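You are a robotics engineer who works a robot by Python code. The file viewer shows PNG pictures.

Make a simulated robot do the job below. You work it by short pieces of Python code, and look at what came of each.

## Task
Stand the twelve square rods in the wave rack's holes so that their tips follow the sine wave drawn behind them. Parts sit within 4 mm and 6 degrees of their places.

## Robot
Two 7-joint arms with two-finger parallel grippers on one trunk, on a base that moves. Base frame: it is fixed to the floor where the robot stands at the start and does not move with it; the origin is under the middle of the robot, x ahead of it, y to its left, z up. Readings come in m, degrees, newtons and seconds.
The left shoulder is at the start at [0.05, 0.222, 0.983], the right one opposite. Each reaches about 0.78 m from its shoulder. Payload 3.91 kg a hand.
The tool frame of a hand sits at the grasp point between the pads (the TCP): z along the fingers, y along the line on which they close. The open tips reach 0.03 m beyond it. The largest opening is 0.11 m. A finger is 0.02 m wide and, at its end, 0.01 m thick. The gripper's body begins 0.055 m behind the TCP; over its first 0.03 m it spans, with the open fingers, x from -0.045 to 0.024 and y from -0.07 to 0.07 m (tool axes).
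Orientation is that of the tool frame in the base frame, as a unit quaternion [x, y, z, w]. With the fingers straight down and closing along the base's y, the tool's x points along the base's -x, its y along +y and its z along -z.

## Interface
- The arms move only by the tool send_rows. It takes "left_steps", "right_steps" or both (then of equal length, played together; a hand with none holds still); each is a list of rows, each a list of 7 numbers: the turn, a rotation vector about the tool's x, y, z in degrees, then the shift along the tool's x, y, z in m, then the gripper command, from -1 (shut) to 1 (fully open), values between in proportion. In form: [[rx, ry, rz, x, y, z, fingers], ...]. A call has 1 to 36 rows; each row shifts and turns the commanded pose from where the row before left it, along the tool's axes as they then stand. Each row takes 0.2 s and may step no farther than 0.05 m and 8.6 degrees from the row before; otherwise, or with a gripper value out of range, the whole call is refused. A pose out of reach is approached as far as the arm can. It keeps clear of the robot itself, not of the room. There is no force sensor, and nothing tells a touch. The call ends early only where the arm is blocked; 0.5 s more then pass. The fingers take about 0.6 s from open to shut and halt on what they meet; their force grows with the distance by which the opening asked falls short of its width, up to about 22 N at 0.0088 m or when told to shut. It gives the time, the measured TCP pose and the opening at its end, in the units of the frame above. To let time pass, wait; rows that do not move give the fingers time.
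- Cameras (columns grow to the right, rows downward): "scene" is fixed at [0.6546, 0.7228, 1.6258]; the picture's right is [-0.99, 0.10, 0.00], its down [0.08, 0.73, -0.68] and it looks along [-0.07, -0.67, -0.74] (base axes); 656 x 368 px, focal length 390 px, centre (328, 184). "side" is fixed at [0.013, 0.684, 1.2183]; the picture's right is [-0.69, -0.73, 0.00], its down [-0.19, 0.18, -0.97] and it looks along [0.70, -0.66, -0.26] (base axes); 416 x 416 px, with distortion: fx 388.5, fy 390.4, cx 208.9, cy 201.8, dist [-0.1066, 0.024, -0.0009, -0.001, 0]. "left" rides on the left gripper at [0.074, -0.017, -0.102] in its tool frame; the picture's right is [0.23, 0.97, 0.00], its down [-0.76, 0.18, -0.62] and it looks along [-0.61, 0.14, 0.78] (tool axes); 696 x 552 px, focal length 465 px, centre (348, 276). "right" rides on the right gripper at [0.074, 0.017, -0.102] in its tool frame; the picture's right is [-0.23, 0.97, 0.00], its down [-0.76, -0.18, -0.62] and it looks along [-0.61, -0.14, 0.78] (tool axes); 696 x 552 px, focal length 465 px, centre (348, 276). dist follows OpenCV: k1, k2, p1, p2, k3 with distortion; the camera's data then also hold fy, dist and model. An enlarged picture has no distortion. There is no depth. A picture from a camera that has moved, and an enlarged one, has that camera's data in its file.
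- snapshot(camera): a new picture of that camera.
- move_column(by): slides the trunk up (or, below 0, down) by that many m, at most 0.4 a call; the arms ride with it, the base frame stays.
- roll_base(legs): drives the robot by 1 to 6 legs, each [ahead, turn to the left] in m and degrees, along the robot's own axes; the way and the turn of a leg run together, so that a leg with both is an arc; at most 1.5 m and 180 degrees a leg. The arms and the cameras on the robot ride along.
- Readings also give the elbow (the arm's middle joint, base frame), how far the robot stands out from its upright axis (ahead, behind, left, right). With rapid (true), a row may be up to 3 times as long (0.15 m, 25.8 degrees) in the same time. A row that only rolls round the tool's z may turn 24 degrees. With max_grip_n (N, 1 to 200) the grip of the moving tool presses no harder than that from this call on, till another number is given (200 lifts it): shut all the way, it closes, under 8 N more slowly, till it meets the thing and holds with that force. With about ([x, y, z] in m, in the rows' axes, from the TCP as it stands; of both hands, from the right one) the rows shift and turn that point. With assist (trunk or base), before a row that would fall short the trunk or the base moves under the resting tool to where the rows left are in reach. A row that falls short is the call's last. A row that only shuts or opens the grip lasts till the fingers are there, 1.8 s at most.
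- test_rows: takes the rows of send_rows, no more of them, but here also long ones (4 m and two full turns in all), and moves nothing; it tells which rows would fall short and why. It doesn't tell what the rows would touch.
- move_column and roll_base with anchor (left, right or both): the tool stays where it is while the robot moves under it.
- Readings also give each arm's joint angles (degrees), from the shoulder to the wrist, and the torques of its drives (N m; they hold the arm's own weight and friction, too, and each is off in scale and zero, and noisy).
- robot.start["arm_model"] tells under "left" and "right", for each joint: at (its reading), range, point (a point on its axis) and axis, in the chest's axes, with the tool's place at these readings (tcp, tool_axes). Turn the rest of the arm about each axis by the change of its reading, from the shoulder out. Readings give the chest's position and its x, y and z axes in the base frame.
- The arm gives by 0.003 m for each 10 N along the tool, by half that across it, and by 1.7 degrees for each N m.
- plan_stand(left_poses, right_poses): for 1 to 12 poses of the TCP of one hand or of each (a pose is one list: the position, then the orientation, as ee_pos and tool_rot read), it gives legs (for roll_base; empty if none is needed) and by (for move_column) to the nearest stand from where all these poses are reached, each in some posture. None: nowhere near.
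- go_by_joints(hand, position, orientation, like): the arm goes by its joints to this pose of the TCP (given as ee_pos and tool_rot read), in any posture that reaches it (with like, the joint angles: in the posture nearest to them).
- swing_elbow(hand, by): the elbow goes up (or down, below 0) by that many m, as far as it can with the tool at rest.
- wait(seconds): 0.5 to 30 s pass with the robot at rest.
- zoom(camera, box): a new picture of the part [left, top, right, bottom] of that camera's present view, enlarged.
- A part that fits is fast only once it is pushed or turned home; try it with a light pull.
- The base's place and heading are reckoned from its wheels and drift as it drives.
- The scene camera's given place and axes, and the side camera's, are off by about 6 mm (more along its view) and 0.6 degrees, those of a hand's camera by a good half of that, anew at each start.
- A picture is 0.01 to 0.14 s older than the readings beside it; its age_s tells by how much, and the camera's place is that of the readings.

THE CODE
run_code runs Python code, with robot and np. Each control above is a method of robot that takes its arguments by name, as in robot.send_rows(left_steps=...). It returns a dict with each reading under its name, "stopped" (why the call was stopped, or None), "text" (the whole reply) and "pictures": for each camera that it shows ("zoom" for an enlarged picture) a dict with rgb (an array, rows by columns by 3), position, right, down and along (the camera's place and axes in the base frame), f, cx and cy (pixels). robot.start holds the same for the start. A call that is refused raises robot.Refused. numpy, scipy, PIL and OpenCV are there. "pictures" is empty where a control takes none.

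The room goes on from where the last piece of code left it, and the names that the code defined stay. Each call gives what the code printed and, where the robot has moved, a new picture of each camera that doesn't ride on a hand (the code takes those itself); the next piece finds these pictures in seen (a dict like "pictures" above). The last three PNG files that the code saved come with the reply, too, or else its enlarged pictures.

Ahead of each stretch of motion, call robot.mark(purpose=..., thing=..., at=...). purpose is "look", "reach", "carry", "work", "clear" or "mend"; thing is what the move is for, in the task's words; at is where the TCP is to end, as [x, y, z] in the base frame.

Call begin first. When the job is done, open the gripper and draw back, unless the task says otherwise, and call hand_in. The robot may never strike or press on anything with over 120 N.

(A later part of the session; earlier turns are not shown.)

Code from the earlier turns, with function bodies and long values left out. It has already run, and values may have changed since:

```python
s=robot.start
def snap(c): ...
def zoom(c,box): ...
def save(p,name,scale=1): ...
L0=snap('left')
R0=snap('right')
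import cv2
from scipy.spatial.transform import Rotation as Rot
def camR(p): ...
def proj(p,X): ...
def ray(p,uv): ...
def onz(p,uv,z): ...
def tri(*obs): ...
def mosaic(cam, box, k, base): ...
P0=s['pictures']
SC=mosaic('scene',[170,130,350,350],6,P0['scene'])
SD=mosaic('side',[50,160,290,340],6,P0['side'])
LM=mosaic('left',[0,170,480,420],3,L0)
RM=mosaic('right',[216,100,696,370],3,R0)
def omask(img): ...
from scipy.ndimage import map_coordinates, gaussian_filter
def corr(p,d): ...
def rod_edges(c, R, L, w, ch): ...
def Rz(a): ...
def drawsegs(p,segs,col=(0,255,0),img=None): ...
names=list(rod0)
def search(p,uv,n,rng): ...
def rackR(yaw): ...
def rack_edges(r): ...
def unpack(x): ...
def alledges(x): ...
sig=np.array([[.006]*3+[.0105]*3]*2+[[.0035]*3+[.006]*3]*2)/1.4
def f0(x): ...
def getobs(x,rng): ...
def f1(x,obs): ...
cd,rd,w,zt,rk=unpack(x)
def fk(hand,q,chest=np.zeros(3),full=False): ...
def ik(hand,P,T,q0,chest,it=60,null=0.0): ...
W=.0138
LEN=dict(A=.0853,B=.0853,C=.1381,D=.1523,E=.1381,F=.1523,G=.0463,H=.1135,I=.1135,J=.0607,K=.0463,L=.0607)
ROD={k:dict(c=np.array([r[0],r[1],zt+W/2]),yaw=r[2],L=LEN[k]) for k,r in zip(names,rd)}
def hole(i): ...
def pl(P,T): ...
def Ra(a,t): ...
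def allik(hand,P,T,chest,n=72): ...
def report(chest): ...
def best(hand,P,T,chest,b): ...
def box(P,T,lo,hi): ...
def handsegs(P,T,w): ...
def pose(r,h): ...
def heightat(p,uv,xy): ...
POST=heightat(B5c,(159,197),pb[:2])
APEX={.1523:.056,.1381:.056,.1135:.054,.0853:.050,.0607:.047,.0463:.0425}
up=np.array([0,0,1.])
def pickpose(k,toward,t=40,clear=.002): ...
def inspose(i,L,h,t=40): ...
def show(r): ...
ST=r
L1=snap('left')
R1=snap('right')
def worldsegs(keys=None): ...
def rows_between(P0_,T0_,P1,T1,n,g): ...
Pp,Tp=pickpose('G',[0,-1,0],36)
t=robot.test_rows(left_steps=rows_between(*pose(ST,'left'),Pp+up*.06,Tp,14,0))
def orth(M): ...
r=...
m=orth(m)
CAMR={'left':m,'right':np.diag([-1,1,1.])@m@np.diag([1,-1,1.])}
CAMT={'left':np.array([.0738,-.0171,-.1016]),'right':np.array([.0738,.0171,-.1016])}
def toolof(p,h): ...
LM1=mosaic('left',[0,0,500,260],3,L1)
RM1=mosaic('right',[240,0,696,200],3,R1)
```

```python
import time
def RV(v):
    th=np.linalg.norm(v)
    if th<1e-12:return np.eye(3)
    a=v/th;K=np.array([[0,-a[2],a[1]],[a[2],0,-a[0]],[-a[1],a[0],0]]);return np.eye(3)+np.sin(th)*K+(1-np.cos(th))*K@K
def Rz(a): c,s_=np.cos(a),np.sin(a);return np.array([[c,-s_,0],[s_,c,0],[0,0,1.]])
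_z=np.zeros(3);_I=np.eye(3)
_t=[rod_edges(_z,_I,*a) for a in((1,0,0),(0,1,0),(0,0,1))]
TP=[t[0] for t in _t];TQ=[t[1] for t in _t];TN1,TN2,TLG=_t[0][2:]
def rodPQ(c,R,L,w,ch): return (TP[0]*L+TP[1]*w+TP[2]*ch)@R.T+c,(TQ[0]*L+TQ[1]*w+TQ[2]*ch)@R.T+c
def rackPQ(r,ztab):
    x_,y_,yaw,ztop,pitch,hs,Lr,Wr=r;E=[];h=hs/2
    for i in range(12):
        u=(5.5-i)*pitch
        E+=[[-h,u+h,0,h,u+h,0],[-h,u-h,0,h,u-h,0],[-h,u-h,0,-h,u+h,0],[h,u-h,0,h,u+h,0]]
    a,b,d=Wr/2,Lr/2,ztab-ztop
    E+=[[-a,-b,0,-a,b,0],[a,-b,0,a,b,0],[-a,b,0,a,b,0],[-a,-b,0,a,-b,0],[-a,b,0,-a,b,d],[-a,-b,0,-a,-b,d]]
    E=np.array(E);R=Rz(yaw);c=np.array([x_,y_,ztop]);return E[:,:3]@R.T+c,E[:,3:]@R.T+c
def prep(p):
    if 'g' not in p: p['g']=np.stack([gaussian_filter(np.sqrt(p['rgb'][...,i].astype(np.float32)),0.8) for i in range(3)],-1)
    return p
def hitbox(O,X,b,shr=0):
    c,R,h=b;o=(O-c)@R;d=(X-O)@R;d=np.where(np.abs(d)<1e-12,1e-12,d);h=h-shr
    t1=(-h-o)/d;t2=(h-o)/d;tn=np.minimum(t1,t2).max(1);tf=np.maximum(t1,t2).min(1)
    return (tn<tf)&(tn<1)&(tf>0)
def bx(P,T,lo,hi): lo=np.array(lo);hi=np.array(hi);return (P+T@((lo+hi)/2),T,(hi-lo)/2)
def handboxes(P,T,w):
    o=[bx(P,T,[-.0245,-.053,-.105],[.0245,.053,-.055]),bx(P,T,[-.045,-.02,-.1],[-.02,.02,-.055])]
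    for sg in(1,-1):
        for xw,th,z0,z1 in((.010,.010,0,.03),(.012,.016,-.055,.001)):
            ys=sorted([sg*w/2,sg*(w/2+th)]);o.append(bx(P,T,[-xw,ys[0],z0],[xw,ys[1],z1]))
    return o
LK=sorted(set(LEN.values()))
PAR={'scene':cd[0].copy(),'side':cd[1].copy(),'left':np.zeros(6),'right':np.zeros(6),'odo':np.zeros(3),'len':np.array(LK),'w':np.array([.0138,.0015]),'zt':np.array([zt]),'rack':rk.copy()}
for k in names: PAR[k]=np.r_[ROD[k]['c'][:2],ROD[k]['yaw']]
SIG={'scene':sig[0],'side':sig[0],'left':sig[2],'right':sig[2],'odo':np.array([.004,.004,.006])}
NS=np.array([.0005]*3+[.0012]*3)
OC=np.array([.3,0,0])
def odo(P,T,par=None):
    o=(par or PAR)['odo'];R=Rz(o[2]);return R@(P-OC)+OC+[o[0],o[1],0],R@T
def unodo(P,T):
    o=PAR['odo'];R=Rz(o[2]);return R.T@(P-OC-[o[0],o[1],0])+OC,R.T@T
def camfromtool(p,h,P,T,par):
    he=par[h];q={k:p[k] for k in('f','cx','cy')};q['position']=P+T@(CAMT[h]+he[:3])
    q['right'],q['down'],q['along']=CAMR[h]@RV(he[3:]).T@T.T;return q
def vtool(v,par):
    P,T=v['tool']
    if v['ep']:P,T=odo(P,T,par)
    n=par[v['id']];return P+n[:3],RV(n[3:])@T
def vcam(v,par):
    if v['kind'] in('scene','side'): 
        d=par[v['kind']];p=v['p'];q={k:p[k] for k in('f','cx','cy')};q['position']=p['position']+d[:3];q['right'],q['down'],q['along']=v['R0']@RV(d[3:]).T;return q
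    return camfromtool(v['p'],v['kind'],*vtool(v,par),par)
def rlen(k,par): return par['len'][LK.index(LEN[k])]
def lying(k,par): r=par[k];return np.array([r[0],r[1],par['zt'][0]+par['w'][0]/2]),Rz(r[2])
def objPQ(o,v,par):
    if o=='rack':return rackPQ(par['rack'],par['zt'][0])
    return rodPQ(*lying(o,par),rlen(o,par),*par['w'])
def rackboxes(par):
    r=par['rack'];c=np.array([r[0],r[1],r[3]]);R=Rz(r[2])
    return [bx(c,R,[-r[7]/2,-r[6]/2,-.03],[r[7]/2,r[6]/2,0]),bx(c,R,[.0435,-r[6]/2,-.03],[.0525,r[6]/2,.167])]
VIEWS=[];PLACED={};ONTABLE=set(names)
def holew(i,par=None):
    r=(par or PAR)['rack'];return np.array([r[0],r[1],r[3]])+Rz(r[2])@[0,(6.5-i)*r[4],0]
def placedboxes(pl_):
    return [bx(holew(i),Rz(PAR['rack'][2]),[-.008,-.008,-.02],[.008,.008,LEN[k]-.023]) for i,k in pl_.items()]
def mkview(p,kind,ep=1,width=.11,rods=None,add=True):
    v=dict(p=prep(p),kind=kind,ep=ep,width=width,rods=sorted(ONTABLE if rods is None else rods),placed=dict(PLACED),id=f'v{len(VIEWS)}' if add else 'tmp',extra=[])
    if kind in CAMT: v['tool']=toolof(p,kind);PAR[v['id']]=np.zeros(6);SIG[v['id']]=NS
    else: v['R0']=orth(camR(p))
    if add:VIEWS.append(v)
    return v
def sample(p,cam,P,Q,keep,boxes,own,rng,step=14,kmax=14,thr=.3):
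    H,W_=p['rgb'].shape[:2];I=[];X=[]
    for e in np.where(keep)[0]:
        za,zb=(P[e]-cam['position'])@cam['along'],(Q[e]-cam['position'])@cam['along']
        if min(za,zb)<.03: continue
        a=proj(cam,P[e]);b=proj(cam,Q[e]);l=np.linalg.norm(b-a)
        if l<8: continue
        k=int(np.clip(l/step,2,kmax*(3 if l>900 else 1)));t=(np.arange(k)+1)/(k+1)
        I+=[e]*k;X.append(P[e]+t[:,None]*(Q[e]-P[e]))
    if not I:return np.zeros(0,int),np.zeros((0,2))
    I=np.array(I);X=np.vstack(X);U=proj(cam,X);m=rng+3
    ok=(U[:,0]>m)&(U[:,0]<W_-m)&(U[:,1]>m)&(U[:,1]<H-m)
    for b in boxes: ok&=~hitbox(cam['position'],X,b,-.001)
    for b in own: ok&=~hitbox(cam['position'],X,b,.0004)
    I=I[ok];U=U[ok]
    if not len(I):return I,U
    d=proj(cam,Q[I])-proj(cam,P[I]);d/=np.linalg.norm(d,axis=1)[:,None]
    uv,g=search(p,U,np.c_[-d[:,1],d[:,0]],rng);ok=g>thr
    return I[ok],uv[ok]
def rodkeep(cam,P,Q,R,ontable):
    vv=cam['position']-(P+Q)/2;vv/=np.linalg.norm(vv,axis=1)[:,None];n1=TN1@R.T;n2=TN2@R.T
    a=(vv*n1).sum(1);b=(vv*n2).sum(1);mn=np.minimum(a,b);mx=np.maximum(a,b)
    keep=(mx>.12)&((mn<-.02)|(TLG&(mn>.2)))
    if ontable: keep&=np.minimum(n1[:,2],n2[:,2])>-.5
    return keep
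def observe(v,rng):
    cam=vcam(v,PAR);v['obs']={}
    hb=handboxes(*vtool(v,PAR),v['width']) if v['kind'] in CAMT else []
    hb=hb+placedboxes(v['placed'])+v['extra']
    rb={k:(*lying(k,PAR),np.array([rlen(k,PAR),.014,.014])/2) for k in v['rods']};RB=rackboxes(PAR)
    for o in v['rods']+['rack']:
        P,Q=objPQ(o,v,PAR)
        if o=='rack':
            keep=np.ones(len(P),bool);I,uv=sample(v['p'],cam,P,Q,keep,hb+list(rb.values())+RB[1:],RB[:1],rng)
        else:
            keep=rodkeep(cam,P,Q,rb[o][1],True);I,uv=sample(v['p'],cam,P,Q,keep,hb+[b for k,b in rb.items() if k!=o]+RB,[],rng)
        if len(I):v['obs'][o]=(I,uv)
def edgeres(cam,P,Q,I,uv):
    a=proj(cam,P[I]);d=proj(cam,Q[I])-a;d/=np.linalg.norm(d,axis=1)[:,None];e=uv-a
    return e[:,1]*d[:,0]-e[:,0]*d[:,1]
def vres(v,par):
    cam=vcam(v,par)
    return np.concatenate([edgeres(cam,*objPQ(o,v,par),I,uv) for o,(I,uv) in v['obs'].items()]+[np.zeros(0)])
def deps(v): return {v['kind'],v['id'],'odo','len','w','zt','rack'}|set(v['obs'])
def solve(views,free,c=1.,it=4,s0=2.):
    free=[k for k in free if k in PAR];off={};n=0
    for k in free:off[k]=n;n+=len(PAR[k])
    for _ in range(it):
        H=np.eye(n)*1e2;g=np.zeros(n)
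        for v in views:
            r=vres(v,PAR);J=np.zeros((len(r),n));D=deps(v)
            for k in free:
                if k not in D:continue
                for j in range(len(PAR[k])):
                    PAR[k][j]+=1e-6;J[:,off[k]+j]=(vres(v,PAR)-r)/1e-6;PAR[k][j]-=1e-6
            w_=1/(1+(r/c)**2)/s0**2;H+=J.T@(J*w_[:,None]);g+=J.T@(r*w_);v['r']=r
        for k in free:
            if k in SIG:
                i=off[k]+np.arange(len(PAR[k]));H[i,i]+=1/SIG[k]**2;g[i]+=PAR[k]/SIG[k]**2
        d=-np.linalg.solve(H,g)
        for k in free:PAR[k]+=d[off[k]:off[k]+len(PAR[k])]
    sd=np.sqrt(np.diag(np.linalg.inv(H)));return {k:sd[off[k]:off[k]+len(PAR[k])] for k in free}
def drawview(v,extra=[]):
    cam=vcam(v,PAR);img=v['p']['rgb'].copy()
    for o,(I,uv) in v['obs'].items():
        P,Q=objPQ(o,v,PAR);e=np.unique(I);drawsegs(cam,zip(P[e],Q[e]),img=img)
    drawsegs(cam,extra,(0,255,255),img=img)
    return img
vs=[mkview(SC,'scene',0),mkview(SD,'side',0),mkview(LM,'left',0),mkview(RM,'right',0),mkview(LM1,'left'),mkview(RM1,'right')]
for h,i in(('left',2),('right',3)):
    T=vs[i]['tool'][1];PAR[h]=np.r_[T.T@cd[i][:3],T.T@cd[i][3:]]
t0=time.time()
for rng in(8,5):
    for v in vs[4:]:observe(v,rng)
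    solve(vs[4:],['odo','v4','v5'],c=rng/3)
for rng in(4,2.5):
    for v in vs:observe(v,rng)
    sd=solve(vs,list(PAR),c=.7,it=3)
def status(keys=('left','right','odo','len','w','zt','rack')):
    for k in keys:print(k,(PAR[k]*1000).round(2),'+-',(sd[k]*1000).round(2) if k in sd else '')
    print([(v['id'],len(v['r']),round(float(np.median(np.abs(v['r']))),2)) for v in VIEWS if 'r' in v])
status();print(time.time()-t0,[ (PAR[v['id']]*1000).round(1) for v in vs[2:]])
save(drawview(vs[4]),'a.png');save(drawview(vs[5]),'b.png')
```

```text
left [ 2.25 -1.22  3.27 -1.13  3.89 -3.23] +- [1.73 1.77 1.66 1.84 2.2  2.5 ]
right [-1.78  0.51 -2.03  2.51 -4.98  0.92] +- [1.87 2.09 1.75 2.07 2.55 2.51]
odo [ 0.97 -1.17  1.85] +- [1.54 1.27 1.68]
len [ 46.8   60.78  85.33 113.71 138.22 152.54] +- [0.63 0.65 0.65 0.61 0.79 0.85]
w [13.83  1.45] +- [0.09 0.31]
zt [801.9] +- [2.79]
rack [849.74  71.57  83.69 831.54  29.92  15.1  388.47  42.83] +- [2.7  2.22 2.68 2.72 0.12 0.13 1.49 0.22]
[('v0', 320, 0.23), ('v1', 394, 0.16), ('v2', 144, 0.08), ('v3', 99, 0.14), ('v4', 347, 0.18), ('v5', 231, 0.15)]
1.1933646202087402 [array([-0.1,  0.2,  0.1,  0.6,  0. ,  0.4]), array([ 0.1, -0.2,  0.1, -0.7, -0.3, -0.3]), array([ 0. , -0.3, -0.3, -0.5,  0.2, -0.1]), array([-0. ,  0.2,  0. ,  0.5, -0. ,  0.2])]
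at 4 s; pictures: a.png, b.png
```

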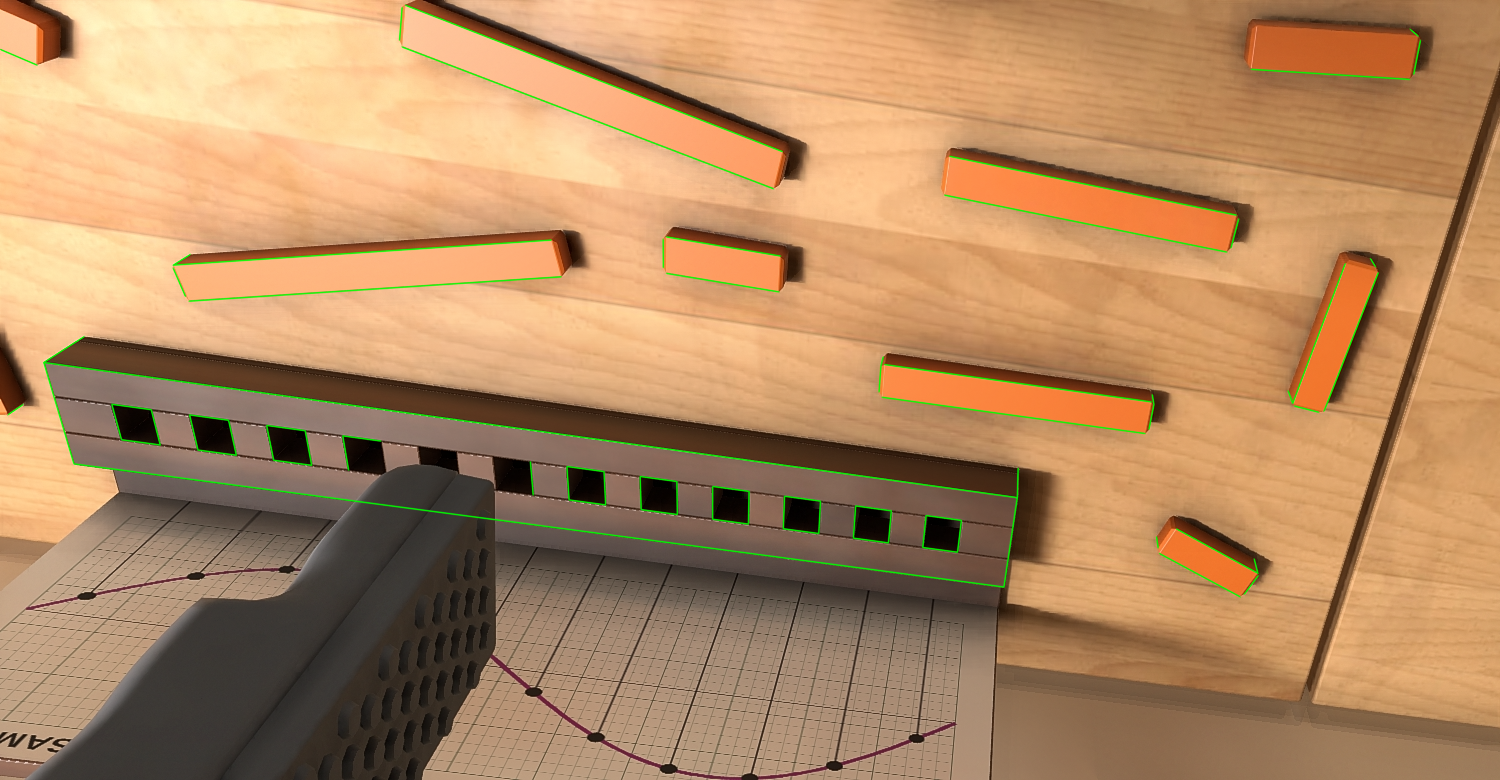

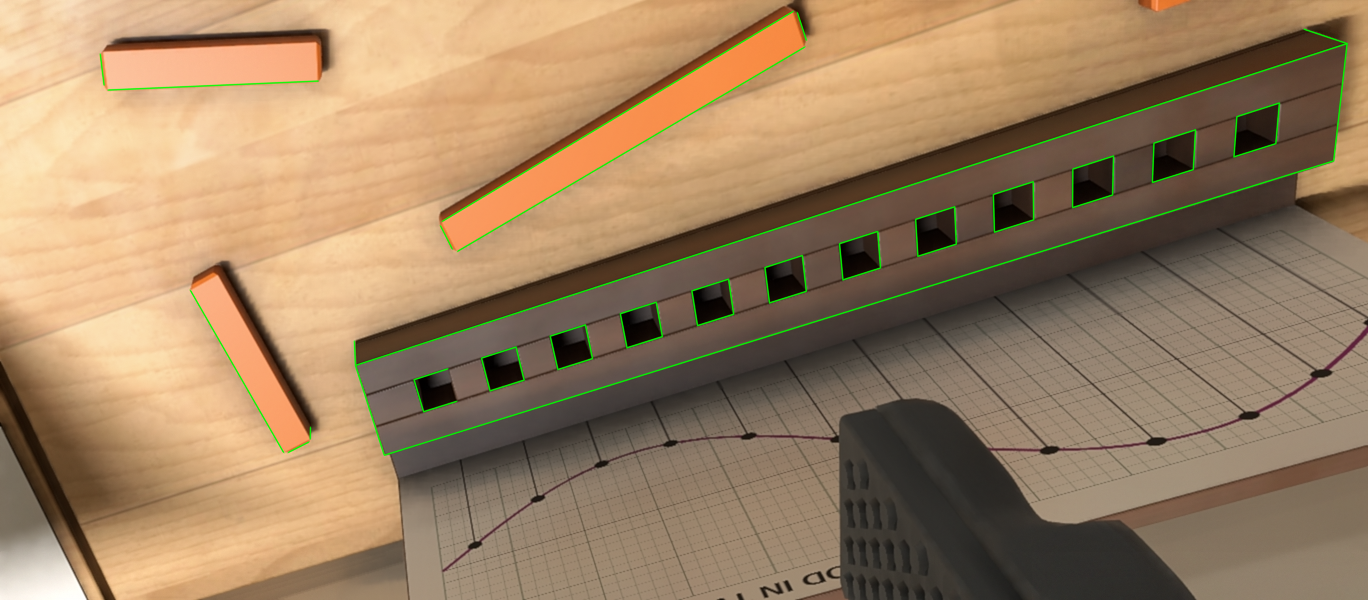

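```python
STATE=ST
def cur(h): return odo(*pose(STATE,h))
def gcmd(w): return float(np.clip(w/.055-1,-1,1))
def pickpose(k,toward,t=38,clear=.002):
    c,R=lying(k,PAR);d=R[:,0];t=np.radians(t)
    if d@toward<0:d=-d
    z=d*np.sin(t)-up*np.cos(t);xx=d*np.cos(t)+up*np.sin(t);T=np.c_[xx,np.cross(z,xx),z]
    apex=c+d*(rlen(k,PAR)/2-APEX[LEN[k]]);apex[2]=PAR['zt'][0]+clear
    return apex-T@[-.01,0,.03],T
def path(wps,blend=1.5):
    # wps: (P,T,width[,m per row]); first is the start
    ts=[0];q=[Rot.from_matrix(wps[0][1]).as_quat()];Pd=[np.r_[wps[0][0],wps[0][2]]]
    for a,b in zip(wps[:-1],wps[1:]):
        v=b[3] if len(b)>3 else .04
        rv=Rot.from_matrix(a[1].T@b[1]).as_rotvec()
        n=max(np.linalg.norm(b[0]-a[0])/v,np.degrees(np.linalg.norm(rv))/7.8,.5);t0=ts[-1]
        for u in np.arange(1,13)/12:
            qq=Rot.from_matrix(a[1]@RV(rv*u)).as_quat();q.append(qq*np.sign(qq@q[-1]));ts.append(t0+n*u)
            Pd.append(np.r_[a[0]+(b[0]-a[0])*u,a[2]+(b[2]-a[2])*u])
    D=np.c_[np.array(Pd),np.array(q)];tot=ts[-1]+blend;N=int(np.ceil(tot));out=[]
    for i in range(1,N+1):
        tt=tot*i/N-np.linspace(0,blend,15);d=np.array([np.interp(tt,ts,D[:,j]).mean() for j in range(8)])
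        out.append((d[:3],Rot.from_quat(d[4:]).as_matrix(),d[3]))
    return out
def torows(P,T,pth):
    rows=[]
    for Pn,Tn,w_ in pth:
        rows.append([float(v) for v in np.r_[np.degrees(Rot.from_matrix(T.T@Tn).as_rotvec()),T.T@(Pn-P),gcmd(w_)]]);P,T=Pn,Tn
    return rows
_g=np.array([[a,b,c] for a in np.linspace(-1,1,5) for b in np.linspace(-1,1,5) for c in np.linspace(-1,1,9) if max(abs(a),abs(b),abs(c))==1])
def bpts(b):
    c,R,h=b;o=np.argsort(h);G=np.empty_like(_g);G[:,o]=_g;return (G*h)@R.T+c
def sdist(X,b):
    c,R,h=b;d=np.abs((X-c)@R)-h;return (np.linalg.norm(np.maximum(d,0),axis=1)+np.minimum(d.max(1),0)).min()
def obstacles(skip=()):
    o={'table':bx(np.array([.8,0,PAR['zt'][0]]),Rz(.083),[-.24,-1,-.03],[.3,1,0])}
    o['rack'],o['board']=rackboxes(PAR)
    o['post']=bx(POST,np.eye(3),[-.04,-.02,-.11],[.06,.25,0])
    o['manual']=bx(np.array([.72,-.31,.8]),np.eye(3),[0,-.4,0],[.25,0,.26])
    for k in ONTABLE:
        if k not in skip:o[k]=(*lying(k,PAR),np.array([rlen(k,PAR),.014,.014])/2)
    for (i,k),b in zip(PLACED.items(),placedboxes(PLACED)):
        if k not in skip:o[f'in{i}']=b
    return o
def clearance(pth,h,held=None,skip=(),lim=.015):
    ob=obstacles(skip);res={}
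    dense=[]
    for a,b in zip(pth[:-1],pth[1:]):
        dense+=[a,((a[0]+b[0])/2,orth(a[1]+b[1]),(a[2]+b[2])/2)]
    for j,(P,T,w_) in enumerate(dense+[pth[-1]]):
        hb=handboxes(P,T,max(w_,.013));parts={'body':hb[:2]+[bx(P,T,[-.04,-.04,-.23],[.04,.04,-.105])],'fing':hb[2:],'cam':[bx(P+T@CAMT[h],T,[-.05,-.025,-.02],[.015,.025,.015])]}
        if held is not None: parts['rod']=[(P+T@held[0],T@held[1],np.array([held[2],.014,.014])/2)]
        for pn,bs in parts.items():
            X=np.vstack([bpts(b) for b in bs])
            for on,b in ob.items():
                d=sdist(X,b)
                if d<lim and d<res.get((pn,on),(9,))[0]:res[pn,on]=(d,j/2)
    return {f'{a}-{b}':(round(d*1000,1),j) for (a,b),(d,j) in res.items()}
def brief(r,h):
    print('t',r['time'],'stop',r['stopped'],h,r[h+'_ee_pos'],'w',r[h+'_width'],'q',r[h+'_joint angles'],'elbow',r[h+'_elbow'],'chest',r['chest position'])
def go(h,wps,blend=1.5,dry=False,held=None,skip=(),start=None,**kw):
    global STATE
    P,T=cur(h) if start is None else start
    w0=CW[h];pth=path([(P,T,w0)]+wps,blend);rows=torows(P,T,pth)
    t=robot.test_rows(**{h+'_steps':rows})['text'] if len(rows)<=36 else 'too long'
    print(len(rows),'rows;',t,clearance([(P,T,w0)]+pth,h,held,skip))
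    if dry:return pth
    assert t=='every row is in reach'
    STATE=robot.send_rows(**{h+'_steps':rows},**kw);CW[h]=wps[-1][2];brief(STATE,h);CMD[h]=wps[-1][:2]
    Pm,Tm=cur(h);print('  off mm',((Pm-wps[-1][0])*1000).round(1),'deg',np.degrees(Rot.from_matrix(Tm@wps[-1][1].T).as_rotvec()).round(2))
    return STATE
CW={'left':.11,'right':.11};CMD={}
def mark(purpose,thing,P): robot.mark(purpose=purpose,thing=thing,at=[round(float(v),4) for v in unodo(P,np.eye(3))[0]])
Pp,Tp=pickpose('D',[0,1,0]);print(Pp)
pth=go('right',[(Pp+up*.045,Tp,.034)],blend=2.5,dry=True)
def simarm(h,pth,null=.05):
    q=np.array(STATE[h+'_joint angles']);ch=np.array(STATE['chest position'])
    for P,T,_ in pth:
        q,e=ik(h,P,T,q,ch,it=25,null=null);print(q.round(),round(e,4),fk(h,q,ch,True)[3][3].round(2))
simarm('right',pth)
```

```text
[0.78211149 0.0060495  0.83369719]
15 rows; every row is in reach {}
[ 152.   10. -120.   54.  -32.  115. -138.] 0.0049 [ 0.5  -0.26  1.36]
[ 148.   13. -113.   58.  -36.  115. -130.] 0.0 [ 0.52 -0.27  1.35]
[ 143.   16. -109.   64.  -37.  111. -121.] 0.0 [ 0.54 -0.29  1.33]
[ 139.   19. -107.   69.  -38.  106. -112.] 0.0 [ 0.55 -0.3   1.32]
[ 134.   20. -105.   73.  -39.  101. -105.] 0.0 [ 0.57 -0.31  1.3 ]
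[ 129.   22. -104.   77.  -41.   96.  -98.] 0.0 [ 0.58 -0.32  1.28]
[ 124.   23. -104.   80.  -42.   91.  -92.] 0.0 [ 0.59 -0.32  1.26]
[ 119.   24. -103.   82.  -44.   85.  -87.] 0.0 [ 0.6  -0.33  1.23]
[ 113.   25. -103.   83.  -46.   80.  -82.] 0.0 [ 0.61 -0.33  1.21]
[ 108.   25. -102.   83.  -49.   76.  -77.] 0.0 [ 0.62 -0.33  1.18]
[ 102.   25. -101.   83.  -51.   71.  -73.] 0.0 [ 0.63 -0.33  1.16]
[  96.   25. -100.   82.  -53.   66.  -70.] 0.0 [ 0.63 -0.33  1.13]
[ 91.  25. -99.  80. -55.  62. -67.] 0.0 [ 0.63 -0.33  1.1 ]
[ 87.  24. -98.  78. -57.  60. -65.] 0.0 [ 0.63 -0.33  1.09]
[ 85.  24. -96.  78. -59.  60. -64.] 0.0 [ 0.63 -0.33  1.08]
at 4 s; pictures: scene, side
```

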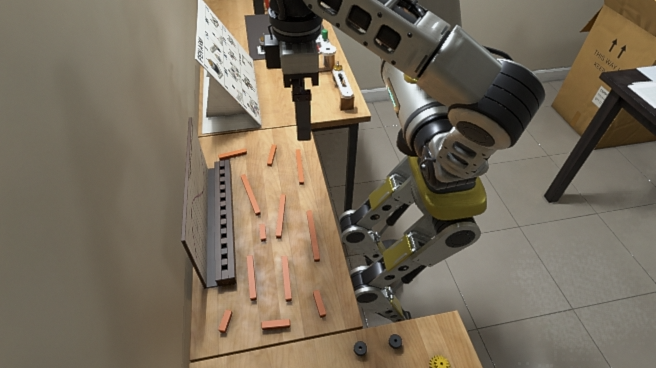

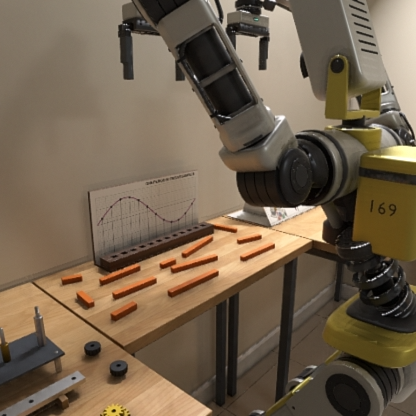

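```python
mark('reach','152 mm rod for hole 4',Pp)
r=go('right',[(Pp+up*.045,Tp,.034)],blend=2.5)
p=snap('right');M=mosaic('right',[0,0,696,400],2,p)
v=mkview(M,'right',width=r['right_width'])
for rng in(14,8,4,2.5):
    observe(v,rng);solve([v],[v['id']],c=rng/3,it=3)
    if rng==14: print(PAR[v['id']]*1000)
sd=solve(VIEWS,list(PAR),c=.7,it=3);observe(v,2.5);sd=solve(VIEWS,list(PAR),c=.7,it=2);status();print(PAR[v['id']]*1000)
save(drawview(v,handsegs(*vtool(v,PAR),r['right_width'])[:24]),'a.png')
```

```text
15 rows; every row is in reach {}
t 8.1 stop None right [0.7802, 0.0065, 0.8787] w 0.0344 q [103.9, 16.6, -127.8, 78.5, -23.5, 46.5, -82.5] elbow [0.6397, -0.2956, 1.1606] chest [0.3062, 0.0002, 1.1041]
  off mm [-1.   0.2  0. ] deg [-0.11 -0.05 -0.2 ]
[ 1.30201509  2.06239219  0.71954951 -0.17033648  1.2954771  -1.3249413 ]
left [ 3.69 -1.43  3.65 -1.25  4.86 -2.51] +- [1.31 1.45 1.57 1.77 2.04 2.31]
right [ 0.2   1.03 -1.62  3.21 -4.31  2.23] +- [1.19 1.22 1.55 1.78 2.21 2.29]
odo [ 1.14 -1.28  1.79] +- [1.06 1.17 1.55]
len [ 46.83  60.82  85.33 113.71 138.28 152.54] +- [0.61 0.61 0.56 0.47 0.52 0.59]
w [13.81  1.47] +- [0.08 0.3 ]
zt [801.33] +- [1.68]
rack [847.61  71.05  82.71 830.91  29.91  15.14 388.34  42.8 ] +- [1.41 1.41 2.56 1.67 0.06 0.11 0.7  0.17]
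[('v0', 320, 0.24), ('v1', 394, 0.17), ('v2', 144, 0.09), ('v3', 99, 0.15), ('v4', 347, 0.19), ('v5', 231, 0.16), ('v6', 48, 0.4)]
[ 0.08564659  0.10211713  0.03929294  0.01184195  0.02278133 -0.13849521]
at 8 s; pictures: scene, side, a.png
```

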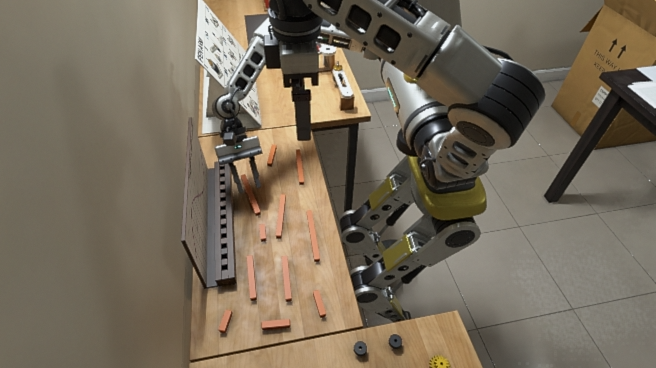

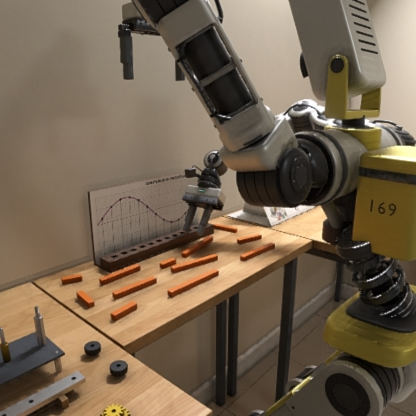

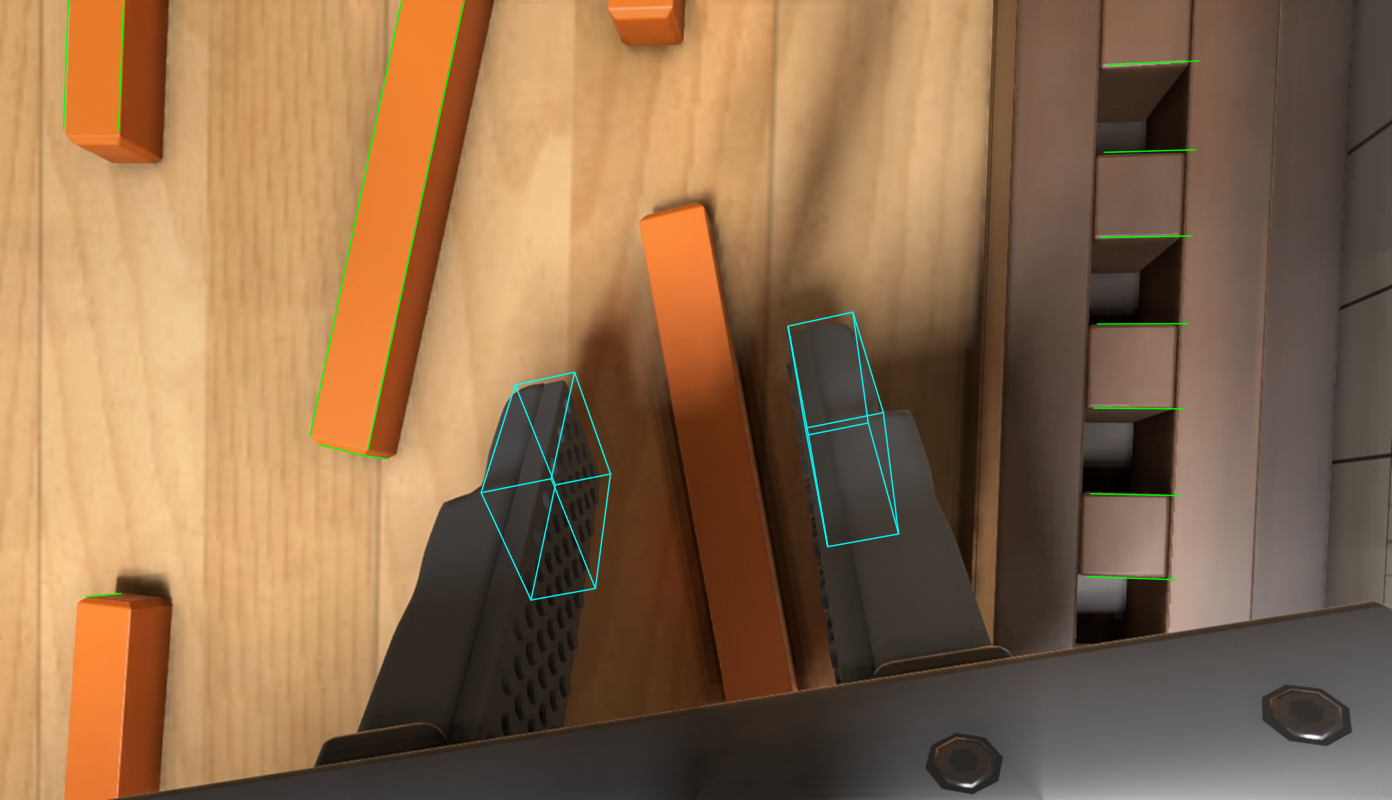

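```python
def visiblepts(v,cam):
    hb=(handboxes(*vtool(v,PAR),v['width']) if v['kind'] in CAMT else [])+placedboxes(v['placed'])+v['extra']
    rb={k:(*lying(k,PAR),np.array([rlen(k,PAR),.014,.014])/2) for k in v['rods']};RB=rackboxes(PAR);Xs=[];Ds=[]
    H,W_=v['p']['rgb'].shape[:2]
    for o in v['rods']+['rack']:
        P,Q=objPQ(o,v,PAR);keep=np.ones(len(P),bool) if o=='rack' else rodkeep(cam,P,Q,rb[o][1],True)
        for e in np.where(keep)[0]:
            l=np.linalg.norm(Q[e]-P[e]);k=int(np.clip(l/.003,3,30));X=P[e]+((np.arange(k)+1)/(k+1))[:,None]*(Q[e]-P[e])
            ok=(X-cam['position'])@cam['along']>.04
            U=proj(cam,X);ok&=(U[:,0]>0)&(U[:,0]<W_)&(U[:,1]>0)&(U[:,1]<H)
            if not ok.any():continue
            for b in hb+[b for k_,b in rb.items() if k_!=o]+RB[1:]:ok&=~hitbox(cam['position'],X,b,-.001)
            ok&=~hitbox(cam['position'],X,RB[0],.0004)
            Xs.append(X[ok]);Ds.append(np.tile((Q[e]-P[e])/l,(ok.sum(),1)))
    return np.vstack(Xs),np.vstack(Ds)
def gradimgs(p,sg=2.):
    if 'gx' not in p:
        p['gx']=np.stack([gaussian_filter(p['g'][...,i],sg,order=(0,1)) for i in range(3)],-1);p['gy']=np.stack([gaussian_filter(p['g'][...,i],sg,order=(1,0)) for i in range(3)],-1)
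def coarse(p,cam,X,D,rng=.005,step=.0005,rz=None):
    gradimgs(p);H,W_=p['rgb'].shape[:2];d=proj(cam,X+D*.001)-proj(cam,X);d/=np.linalg.norm(d,axis=1)[:,None]
    C=(X-cam['position'])@camR(cam).T;best_=(-1,None);a=np.arange(-rng,rng+1e-9,step);rz=rng if rz is None else rz
    G=np.stack(np.meshgrid(a,a,indexing='ij'),-1).reshape(-1,2)
    for dz in np.arange(-rz,rz+1e-9,step*2):
        u=np.clip(np.round(cam['cx']+cam['f']*(C[None,:,0]+G[:,:1])/(C[None,:,2]+dz)).astype(int),0,W_-1);w_=np.clip(np.round(cam['cy']+cam['f']*(C[None,:,1]+G[:,1:])/(C[None,:,2]+dz)).astype(int),0,H-1)
        e=np.linalg.norm(p['gx'][w_,u]*-d[None,:,1:]+p['gy'][w_,u]*d[None,:,:1],axis=-1);sc=np.minimum(e,.3).mean(1);i=sc.argmax()
        if sc[i]>best_[0]:best_=(sc[i],np.r_[G[i],dz])
    return best_[1]@camR(cam),best_[0]
def fitview(v,rng=.005):
    PAR[v['id']][:]=0;cam=vcam(v,PAR);X,D=visiblepts(v,cam);dx,sc=coarse(v['p'],cam,X,D,rng);PAR[v['id']][:3]-=dx
    SIG[v['id']]=NS*6
    for r_ in(7,4,2.5):
        observe(v,r_);solve([v],[v['id']],c=r_/3,it=3)
    SIG[v['id']]=NS
    print('coarse',(dx*1000).round(1),round(sc,3),'fit',(PAR[v['id']]*1000).round(1),len(v['r']),np.median(np.abs(v['r'])).round(2))
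fitview(v,.006)
sd=solve(VIEWS,list(PAR),c=.7,it=4);observe(v,2.5);sd=solve(VIEWS,list(PAR),c=.7,it=2);status();print(PAR[v['id']]*1000)
save(drawview(v,handsegs(*vtool(v,PAR),r['right_width'])[:24]),'a.png')
def fixedview(camn,X,k=6,half=(45,40)):
    b=P0[camn];u=proj(corr(b,PAR[camn]),X)
    m=mosaic(camn,[u[0]-half[0],u[1]-half[1],u[0]+half[0],u[1]+half[1]],k,b);return corr(m,PAR[camn])
Pt,Tt=vtool(v,PAR)
ims=[]
for c in('scene','side'):
    m=fixedview(c,Pt,6,(55,40));m2=dict(m,rgb=cv2.resize(m['rgb'],None,fx=1.5,fy=1.5,interpolation=cv2.INTER_CUBIC),f=m['f']*1.5,cx=m['cx']*1.5+.25,cy=m['cy']*1.5+.25)
    ims.append(drawsegs(m2,handsegs(Pt,Tt,r['right_width'])[:24]))
save(np.hstack(ims),'b.png')
```

```text
coarse [-1.3 -0.2 -1.8] 0.292 fit [ 1.2  0.1  1.7 -0.3  1.8 -1.6] 124 0.28
left [ 4.47 -0.91  3.67 -1.41  5.3  -2.39] +- [1.27 1.41 1.57 1.72 2.01 2.22]
right [ 0.66  1.59 -2.08  3.71 -3.32  3.02] +- [1.12 1.13 1.49 1.62 1.9  2.07]
odo [ 1.83 -1.36  1.61] +- [1.02 1.13 1.51]
len [ 46.89  60.94  85.48 113.92 138.5  152.86] +- [0.61 0.6  0.55 0.46 0.5  0.54]
w [13.85  1.47] +- [0.08 0.3 ]
zt [800.19] +- [1.63]
rack [847.69  71.34  82.32 829.89  29.96  15.13 388.99  42.84] +- [1.38 1.34 2.5  1.63 0.05 0.08 0.66 0.15]
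[('v0', 320, 0.26), ('v1', 394, 0.15), ('v2', 144, 0.09), ('v3', 99, 0.18), ('v4', 347, 0.18), ('v5', 231, 0.16), ('v6', 120, 0.23)]
[ 0.12152461  0.03276726  0.1840149  -0.17945145  0.22661018 -0.59375267]
at 8 s; pictures: a.png, b.png
```

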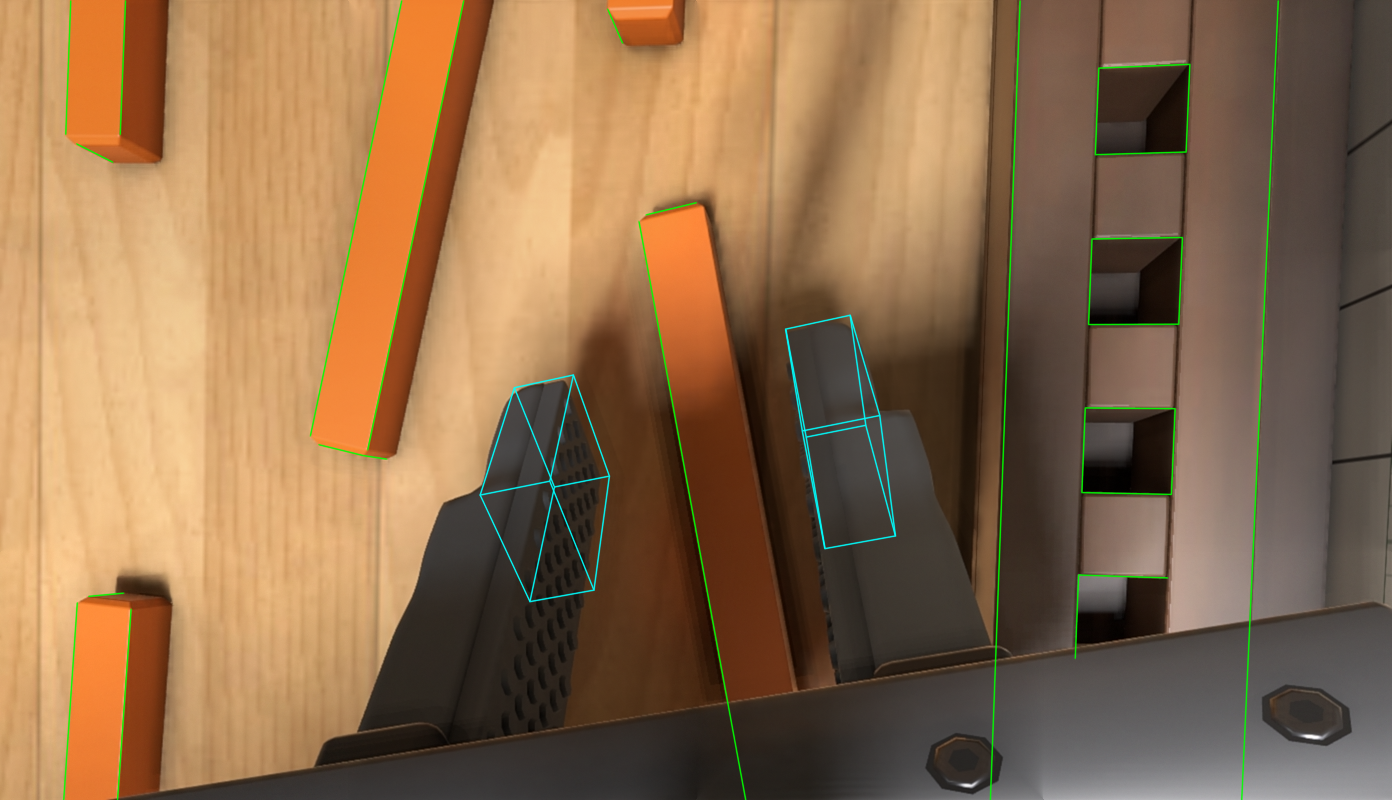

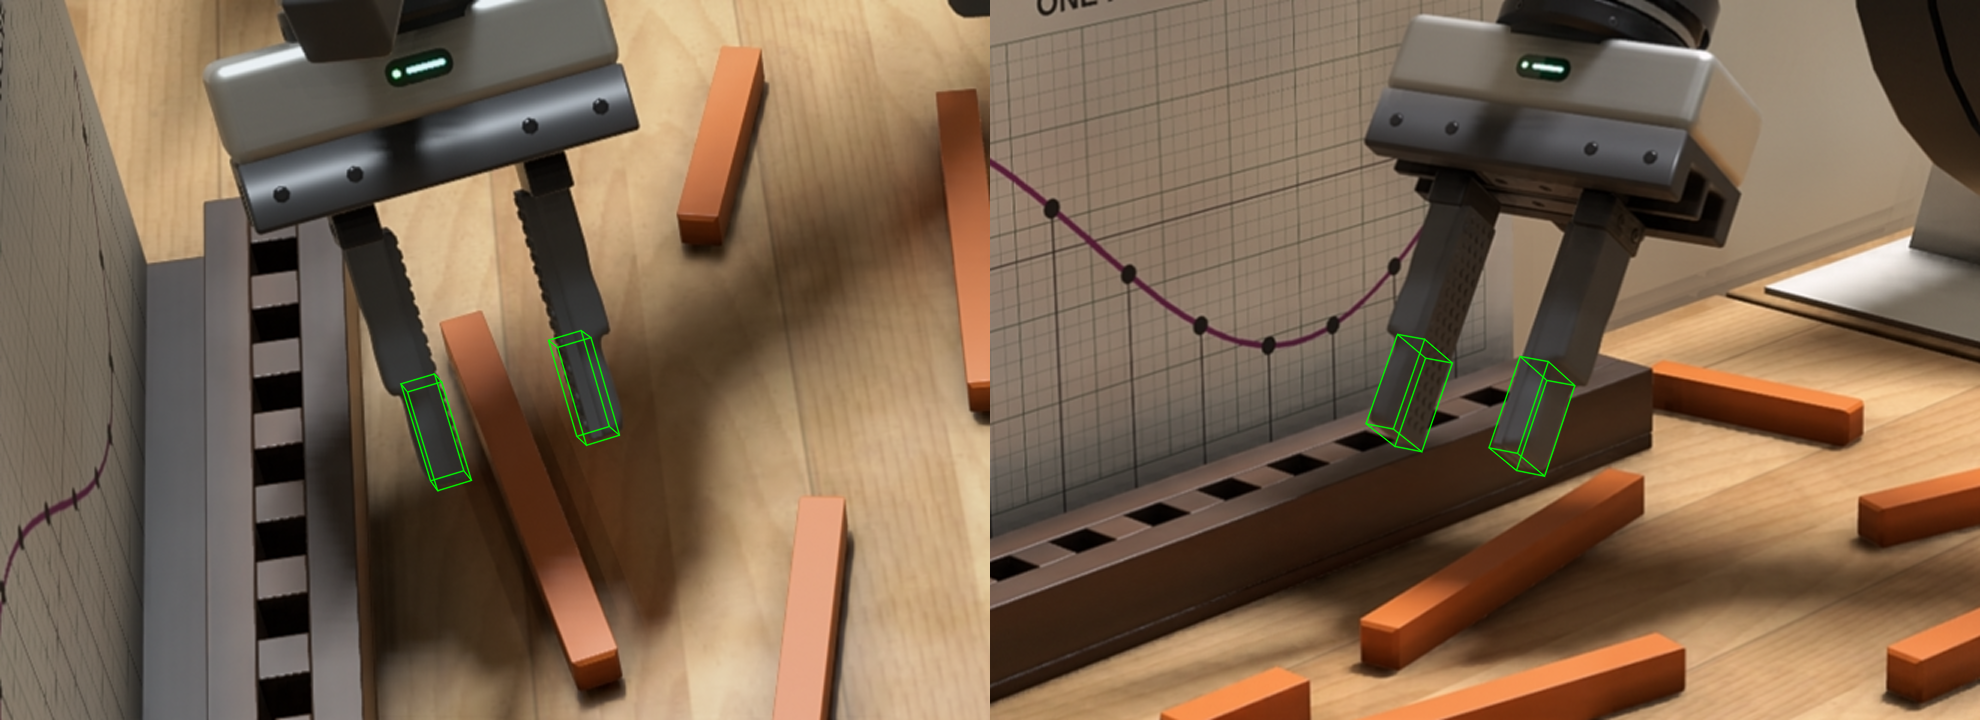

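```python
SIG['pitch']=None;del SIG['pitch']
Pp,Tp=pickpose('D',[0,1,0],clear=.0015)
print(((Pp-vtool(v,PAR)[0])*1000).round(1),np.degrees(Rot.from_matrix(Tp@vtool(v,PAR)[1].T).as_rotvec()).round(2))
def descend_close(h,Pp,Tp,start,k):
    global STATE
    pth=path([(*start,CW[h]),(Pp,Tp,CW[h],.022)],1.5)
    print(clearance([(*start,CW[h])]+pth,h,None,(k,)))
    rows=torows(*start,pth)+[[0,0,0,0,0,0,gcmd(CW[h])],[0,0,0,0,0,0,-1]]
    STATE=robot.send_rows(**{h+'_steps':rows});CW[h]=0.;brief(STATE,h)
    Pm,Tm=cur(h);print('  off mm',((Pm-Pp)*1000).round(1),'deg',np.degrees(Rot.from_matrix(Tm@Tp.T).as_rotvec()).round(2))
mark('reach','152 mm rod for hole 4',Pp)
descend_close('right',Pp,Tp,vtool(v,PAR),'D')
ONTABLE.discard('D')
p=snap('right');M=mosaic('right',[0,0,696,400],2,p)
v=mkview(M,'right',width=STATE['right_width']);v['extra']=[(*lying('D',PAR),np.array([.08,.009,.009]))]
fitview(v,.003)
save(drawview(v,handsegs(*vtool(v,PAR),STATE['right_width'])[:24]+list(zip(*objPQ('D',v,PAR)))),'a.png')
def fixedpair(X,segs,name='b.png',half=(55,40)):
    ims=[]
    for c in('scene','side'):
        m=fixedview(c,X,6,half);m2=dict(m,rgb=cv2.resize(m['rgb'],None,fx=1.5,fy=1.5,interpolation=cv2.INTER_CUBIC),f=m['f']*1.5,cx=m['cx']*1.5+.25,cy=m['cy']*1.5+.25)
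        ims.append(drawsegs(m2,segs))
    hh=min(i.shape[0] for i in ims);save(np.hstack([i[:hh] for i in ims]),name)
fixedpair(Pp,handsegs(*vtool(v,PAR),STATE['right_width'])[:24])
```

```text
[ -1.9  -0.9 -46.3] [ 0.06 -0.09  0.09]
{'fing-table': (np.float64(1.5), 4.0)}
t 9.5 stop None right [0.7789, 0.0069, 0.8432] w 0.0 q [98.2, 16.2, -127.1, 75.7, -24.9, 45.3, -85.4] elbow [0.6452, -0.2907, 1.1332] chest [0.3044, -0.0001, 1.1041]
  off mm [ 0.9  0.4 11.7] deg [0.73 0.22 0.41]
coarse [ 0.7 -1.4 -0.1] 0.289 fit [-0.6  1.  -0.  -0.5 -0.2  1.1] 75 0.32
at 10 s; pictures: scene, side, a.png, b.png
```

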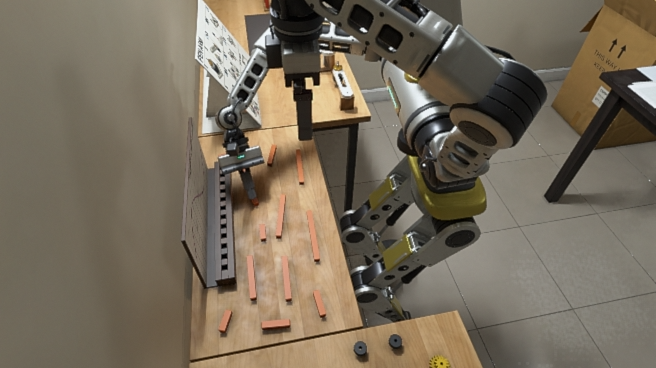

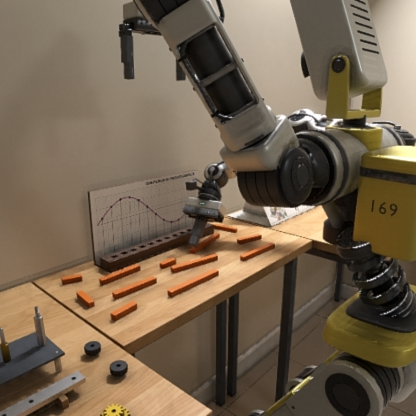

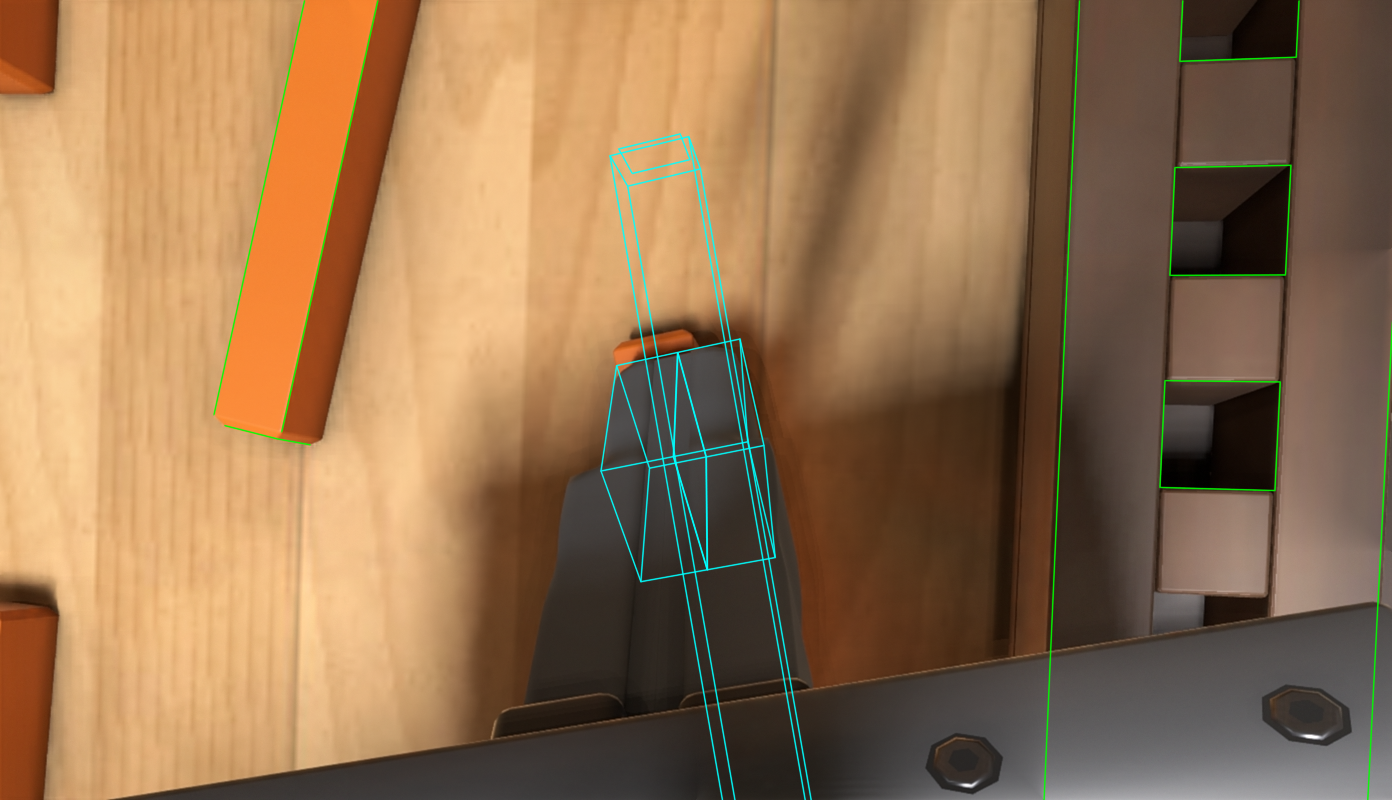

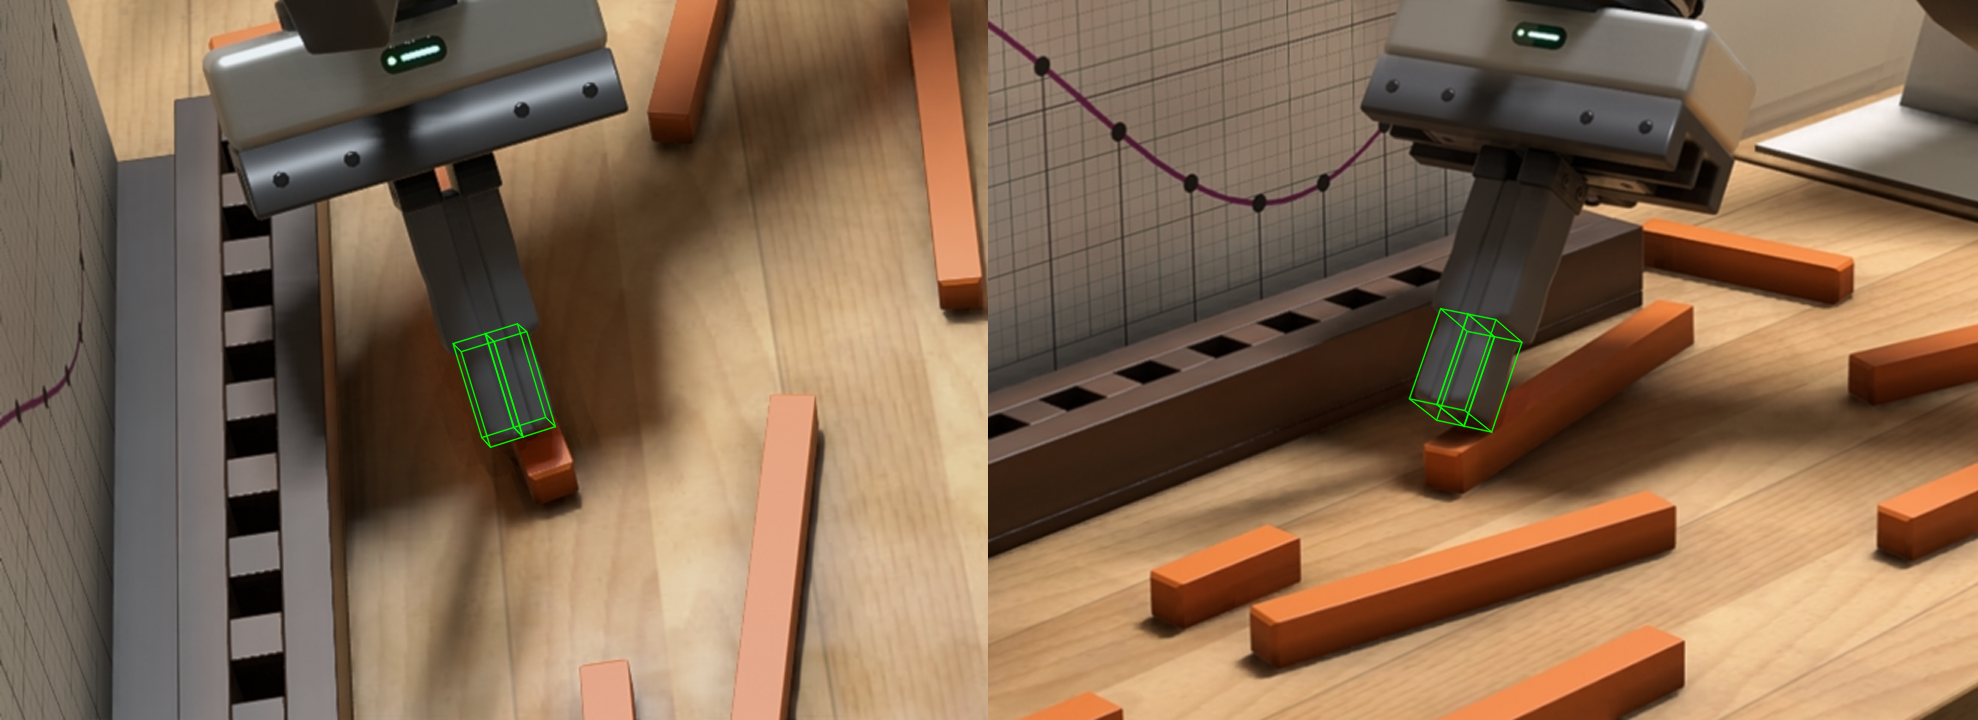

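```python
print(STATE['text']);print(r['right_joint torques'],STATE['right_joint torques'])
q=np.array(STATE['right_joint angles']);p_,t_,ax,pt=fk('right',q,np.array(STATE['chest position']),True)
J=np.vstack([np.cross(ax,p_-pt).T,ax.T]);dt=np.array(STATE['right_joint torques'])-np.array(r['right_joint torques'])
print('force by arm',np.linalg.lstsq(J[:3].T,dt,rcond=None)[0].round(1),dt.round(2),J[2].round(3))
Pt,Tt=vtool(v,PAR)
m=fixedview('side',Pt+Tt[:,2]*.02,6,(35,35));save(m,'a.png',2.5)
m=fixedview('scene',Pt+Tt[:,2]*.02,6,(55,31));save(m,'b.png',2)
```

```text
time: 9.5
left_ee_pos: [0.6352, 0.233, 1.2789]
left_tool_rot: [0.0, 1.0, 0.0, 0.001]
left_width: 0.1101
left_joint angles: [-9.9, 146.3, 45.7, 84.3, 147.4, -110.5, 35.1]
left_joint torques: [3.93, 3.79, 2.77, -6.19, 0.06, -0.1, 0.05]
left_elbow: [0.4137, 0.3758, 1.356]
right_ee_pos: [0.7789, 0.0069, 0.8432]
right_tool_rot: [0.56, 0.759, 0.197, -0.267]
right_width: 0.0
right_joint angles: [98.2, 16.2, -127.1, 75.7, -24.9, 45.3, -85.4]
right_joint torques: [5.44, 0.05, -1.28, -1.72, -1.69, -1.11, -0.06]
right_elbow: [0.6452, -0.2907, 1.1332]
right joints allow a turn about the tool's z of: [270.0, -100.0]
trunk travel left (down, up): [-0.345, 0.137]
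robot x, y, heading: [0.3035, 0.0019, -0.2]
stands out: [0.556, 0.293, 0.45, 0.364]
chest position: [0.3044, -0.0001, 1.1041]
chest axes: [[1.0, -0.0034, 0.0019], [0.0034, 1.0, 0.0001], [-0.0019, -0.0001, 1.0]]
[13.67, 0.32, 5.42, -1.32, 0.36, -0.06, -0.01] [5.44, 0.05, -1.28, -1.72, -1.69, -1.11, -0.06]
force by arm [  5.4   2.2 -22.7] [-8.23 -0.27 -6.7  -0.4  -2.05 -1.05 -0.05] [ 0.423  0.033  0.337 -0.062  0.084 -0.009 -0.   ]
at 10 s; pictures: a.png, b.png
```

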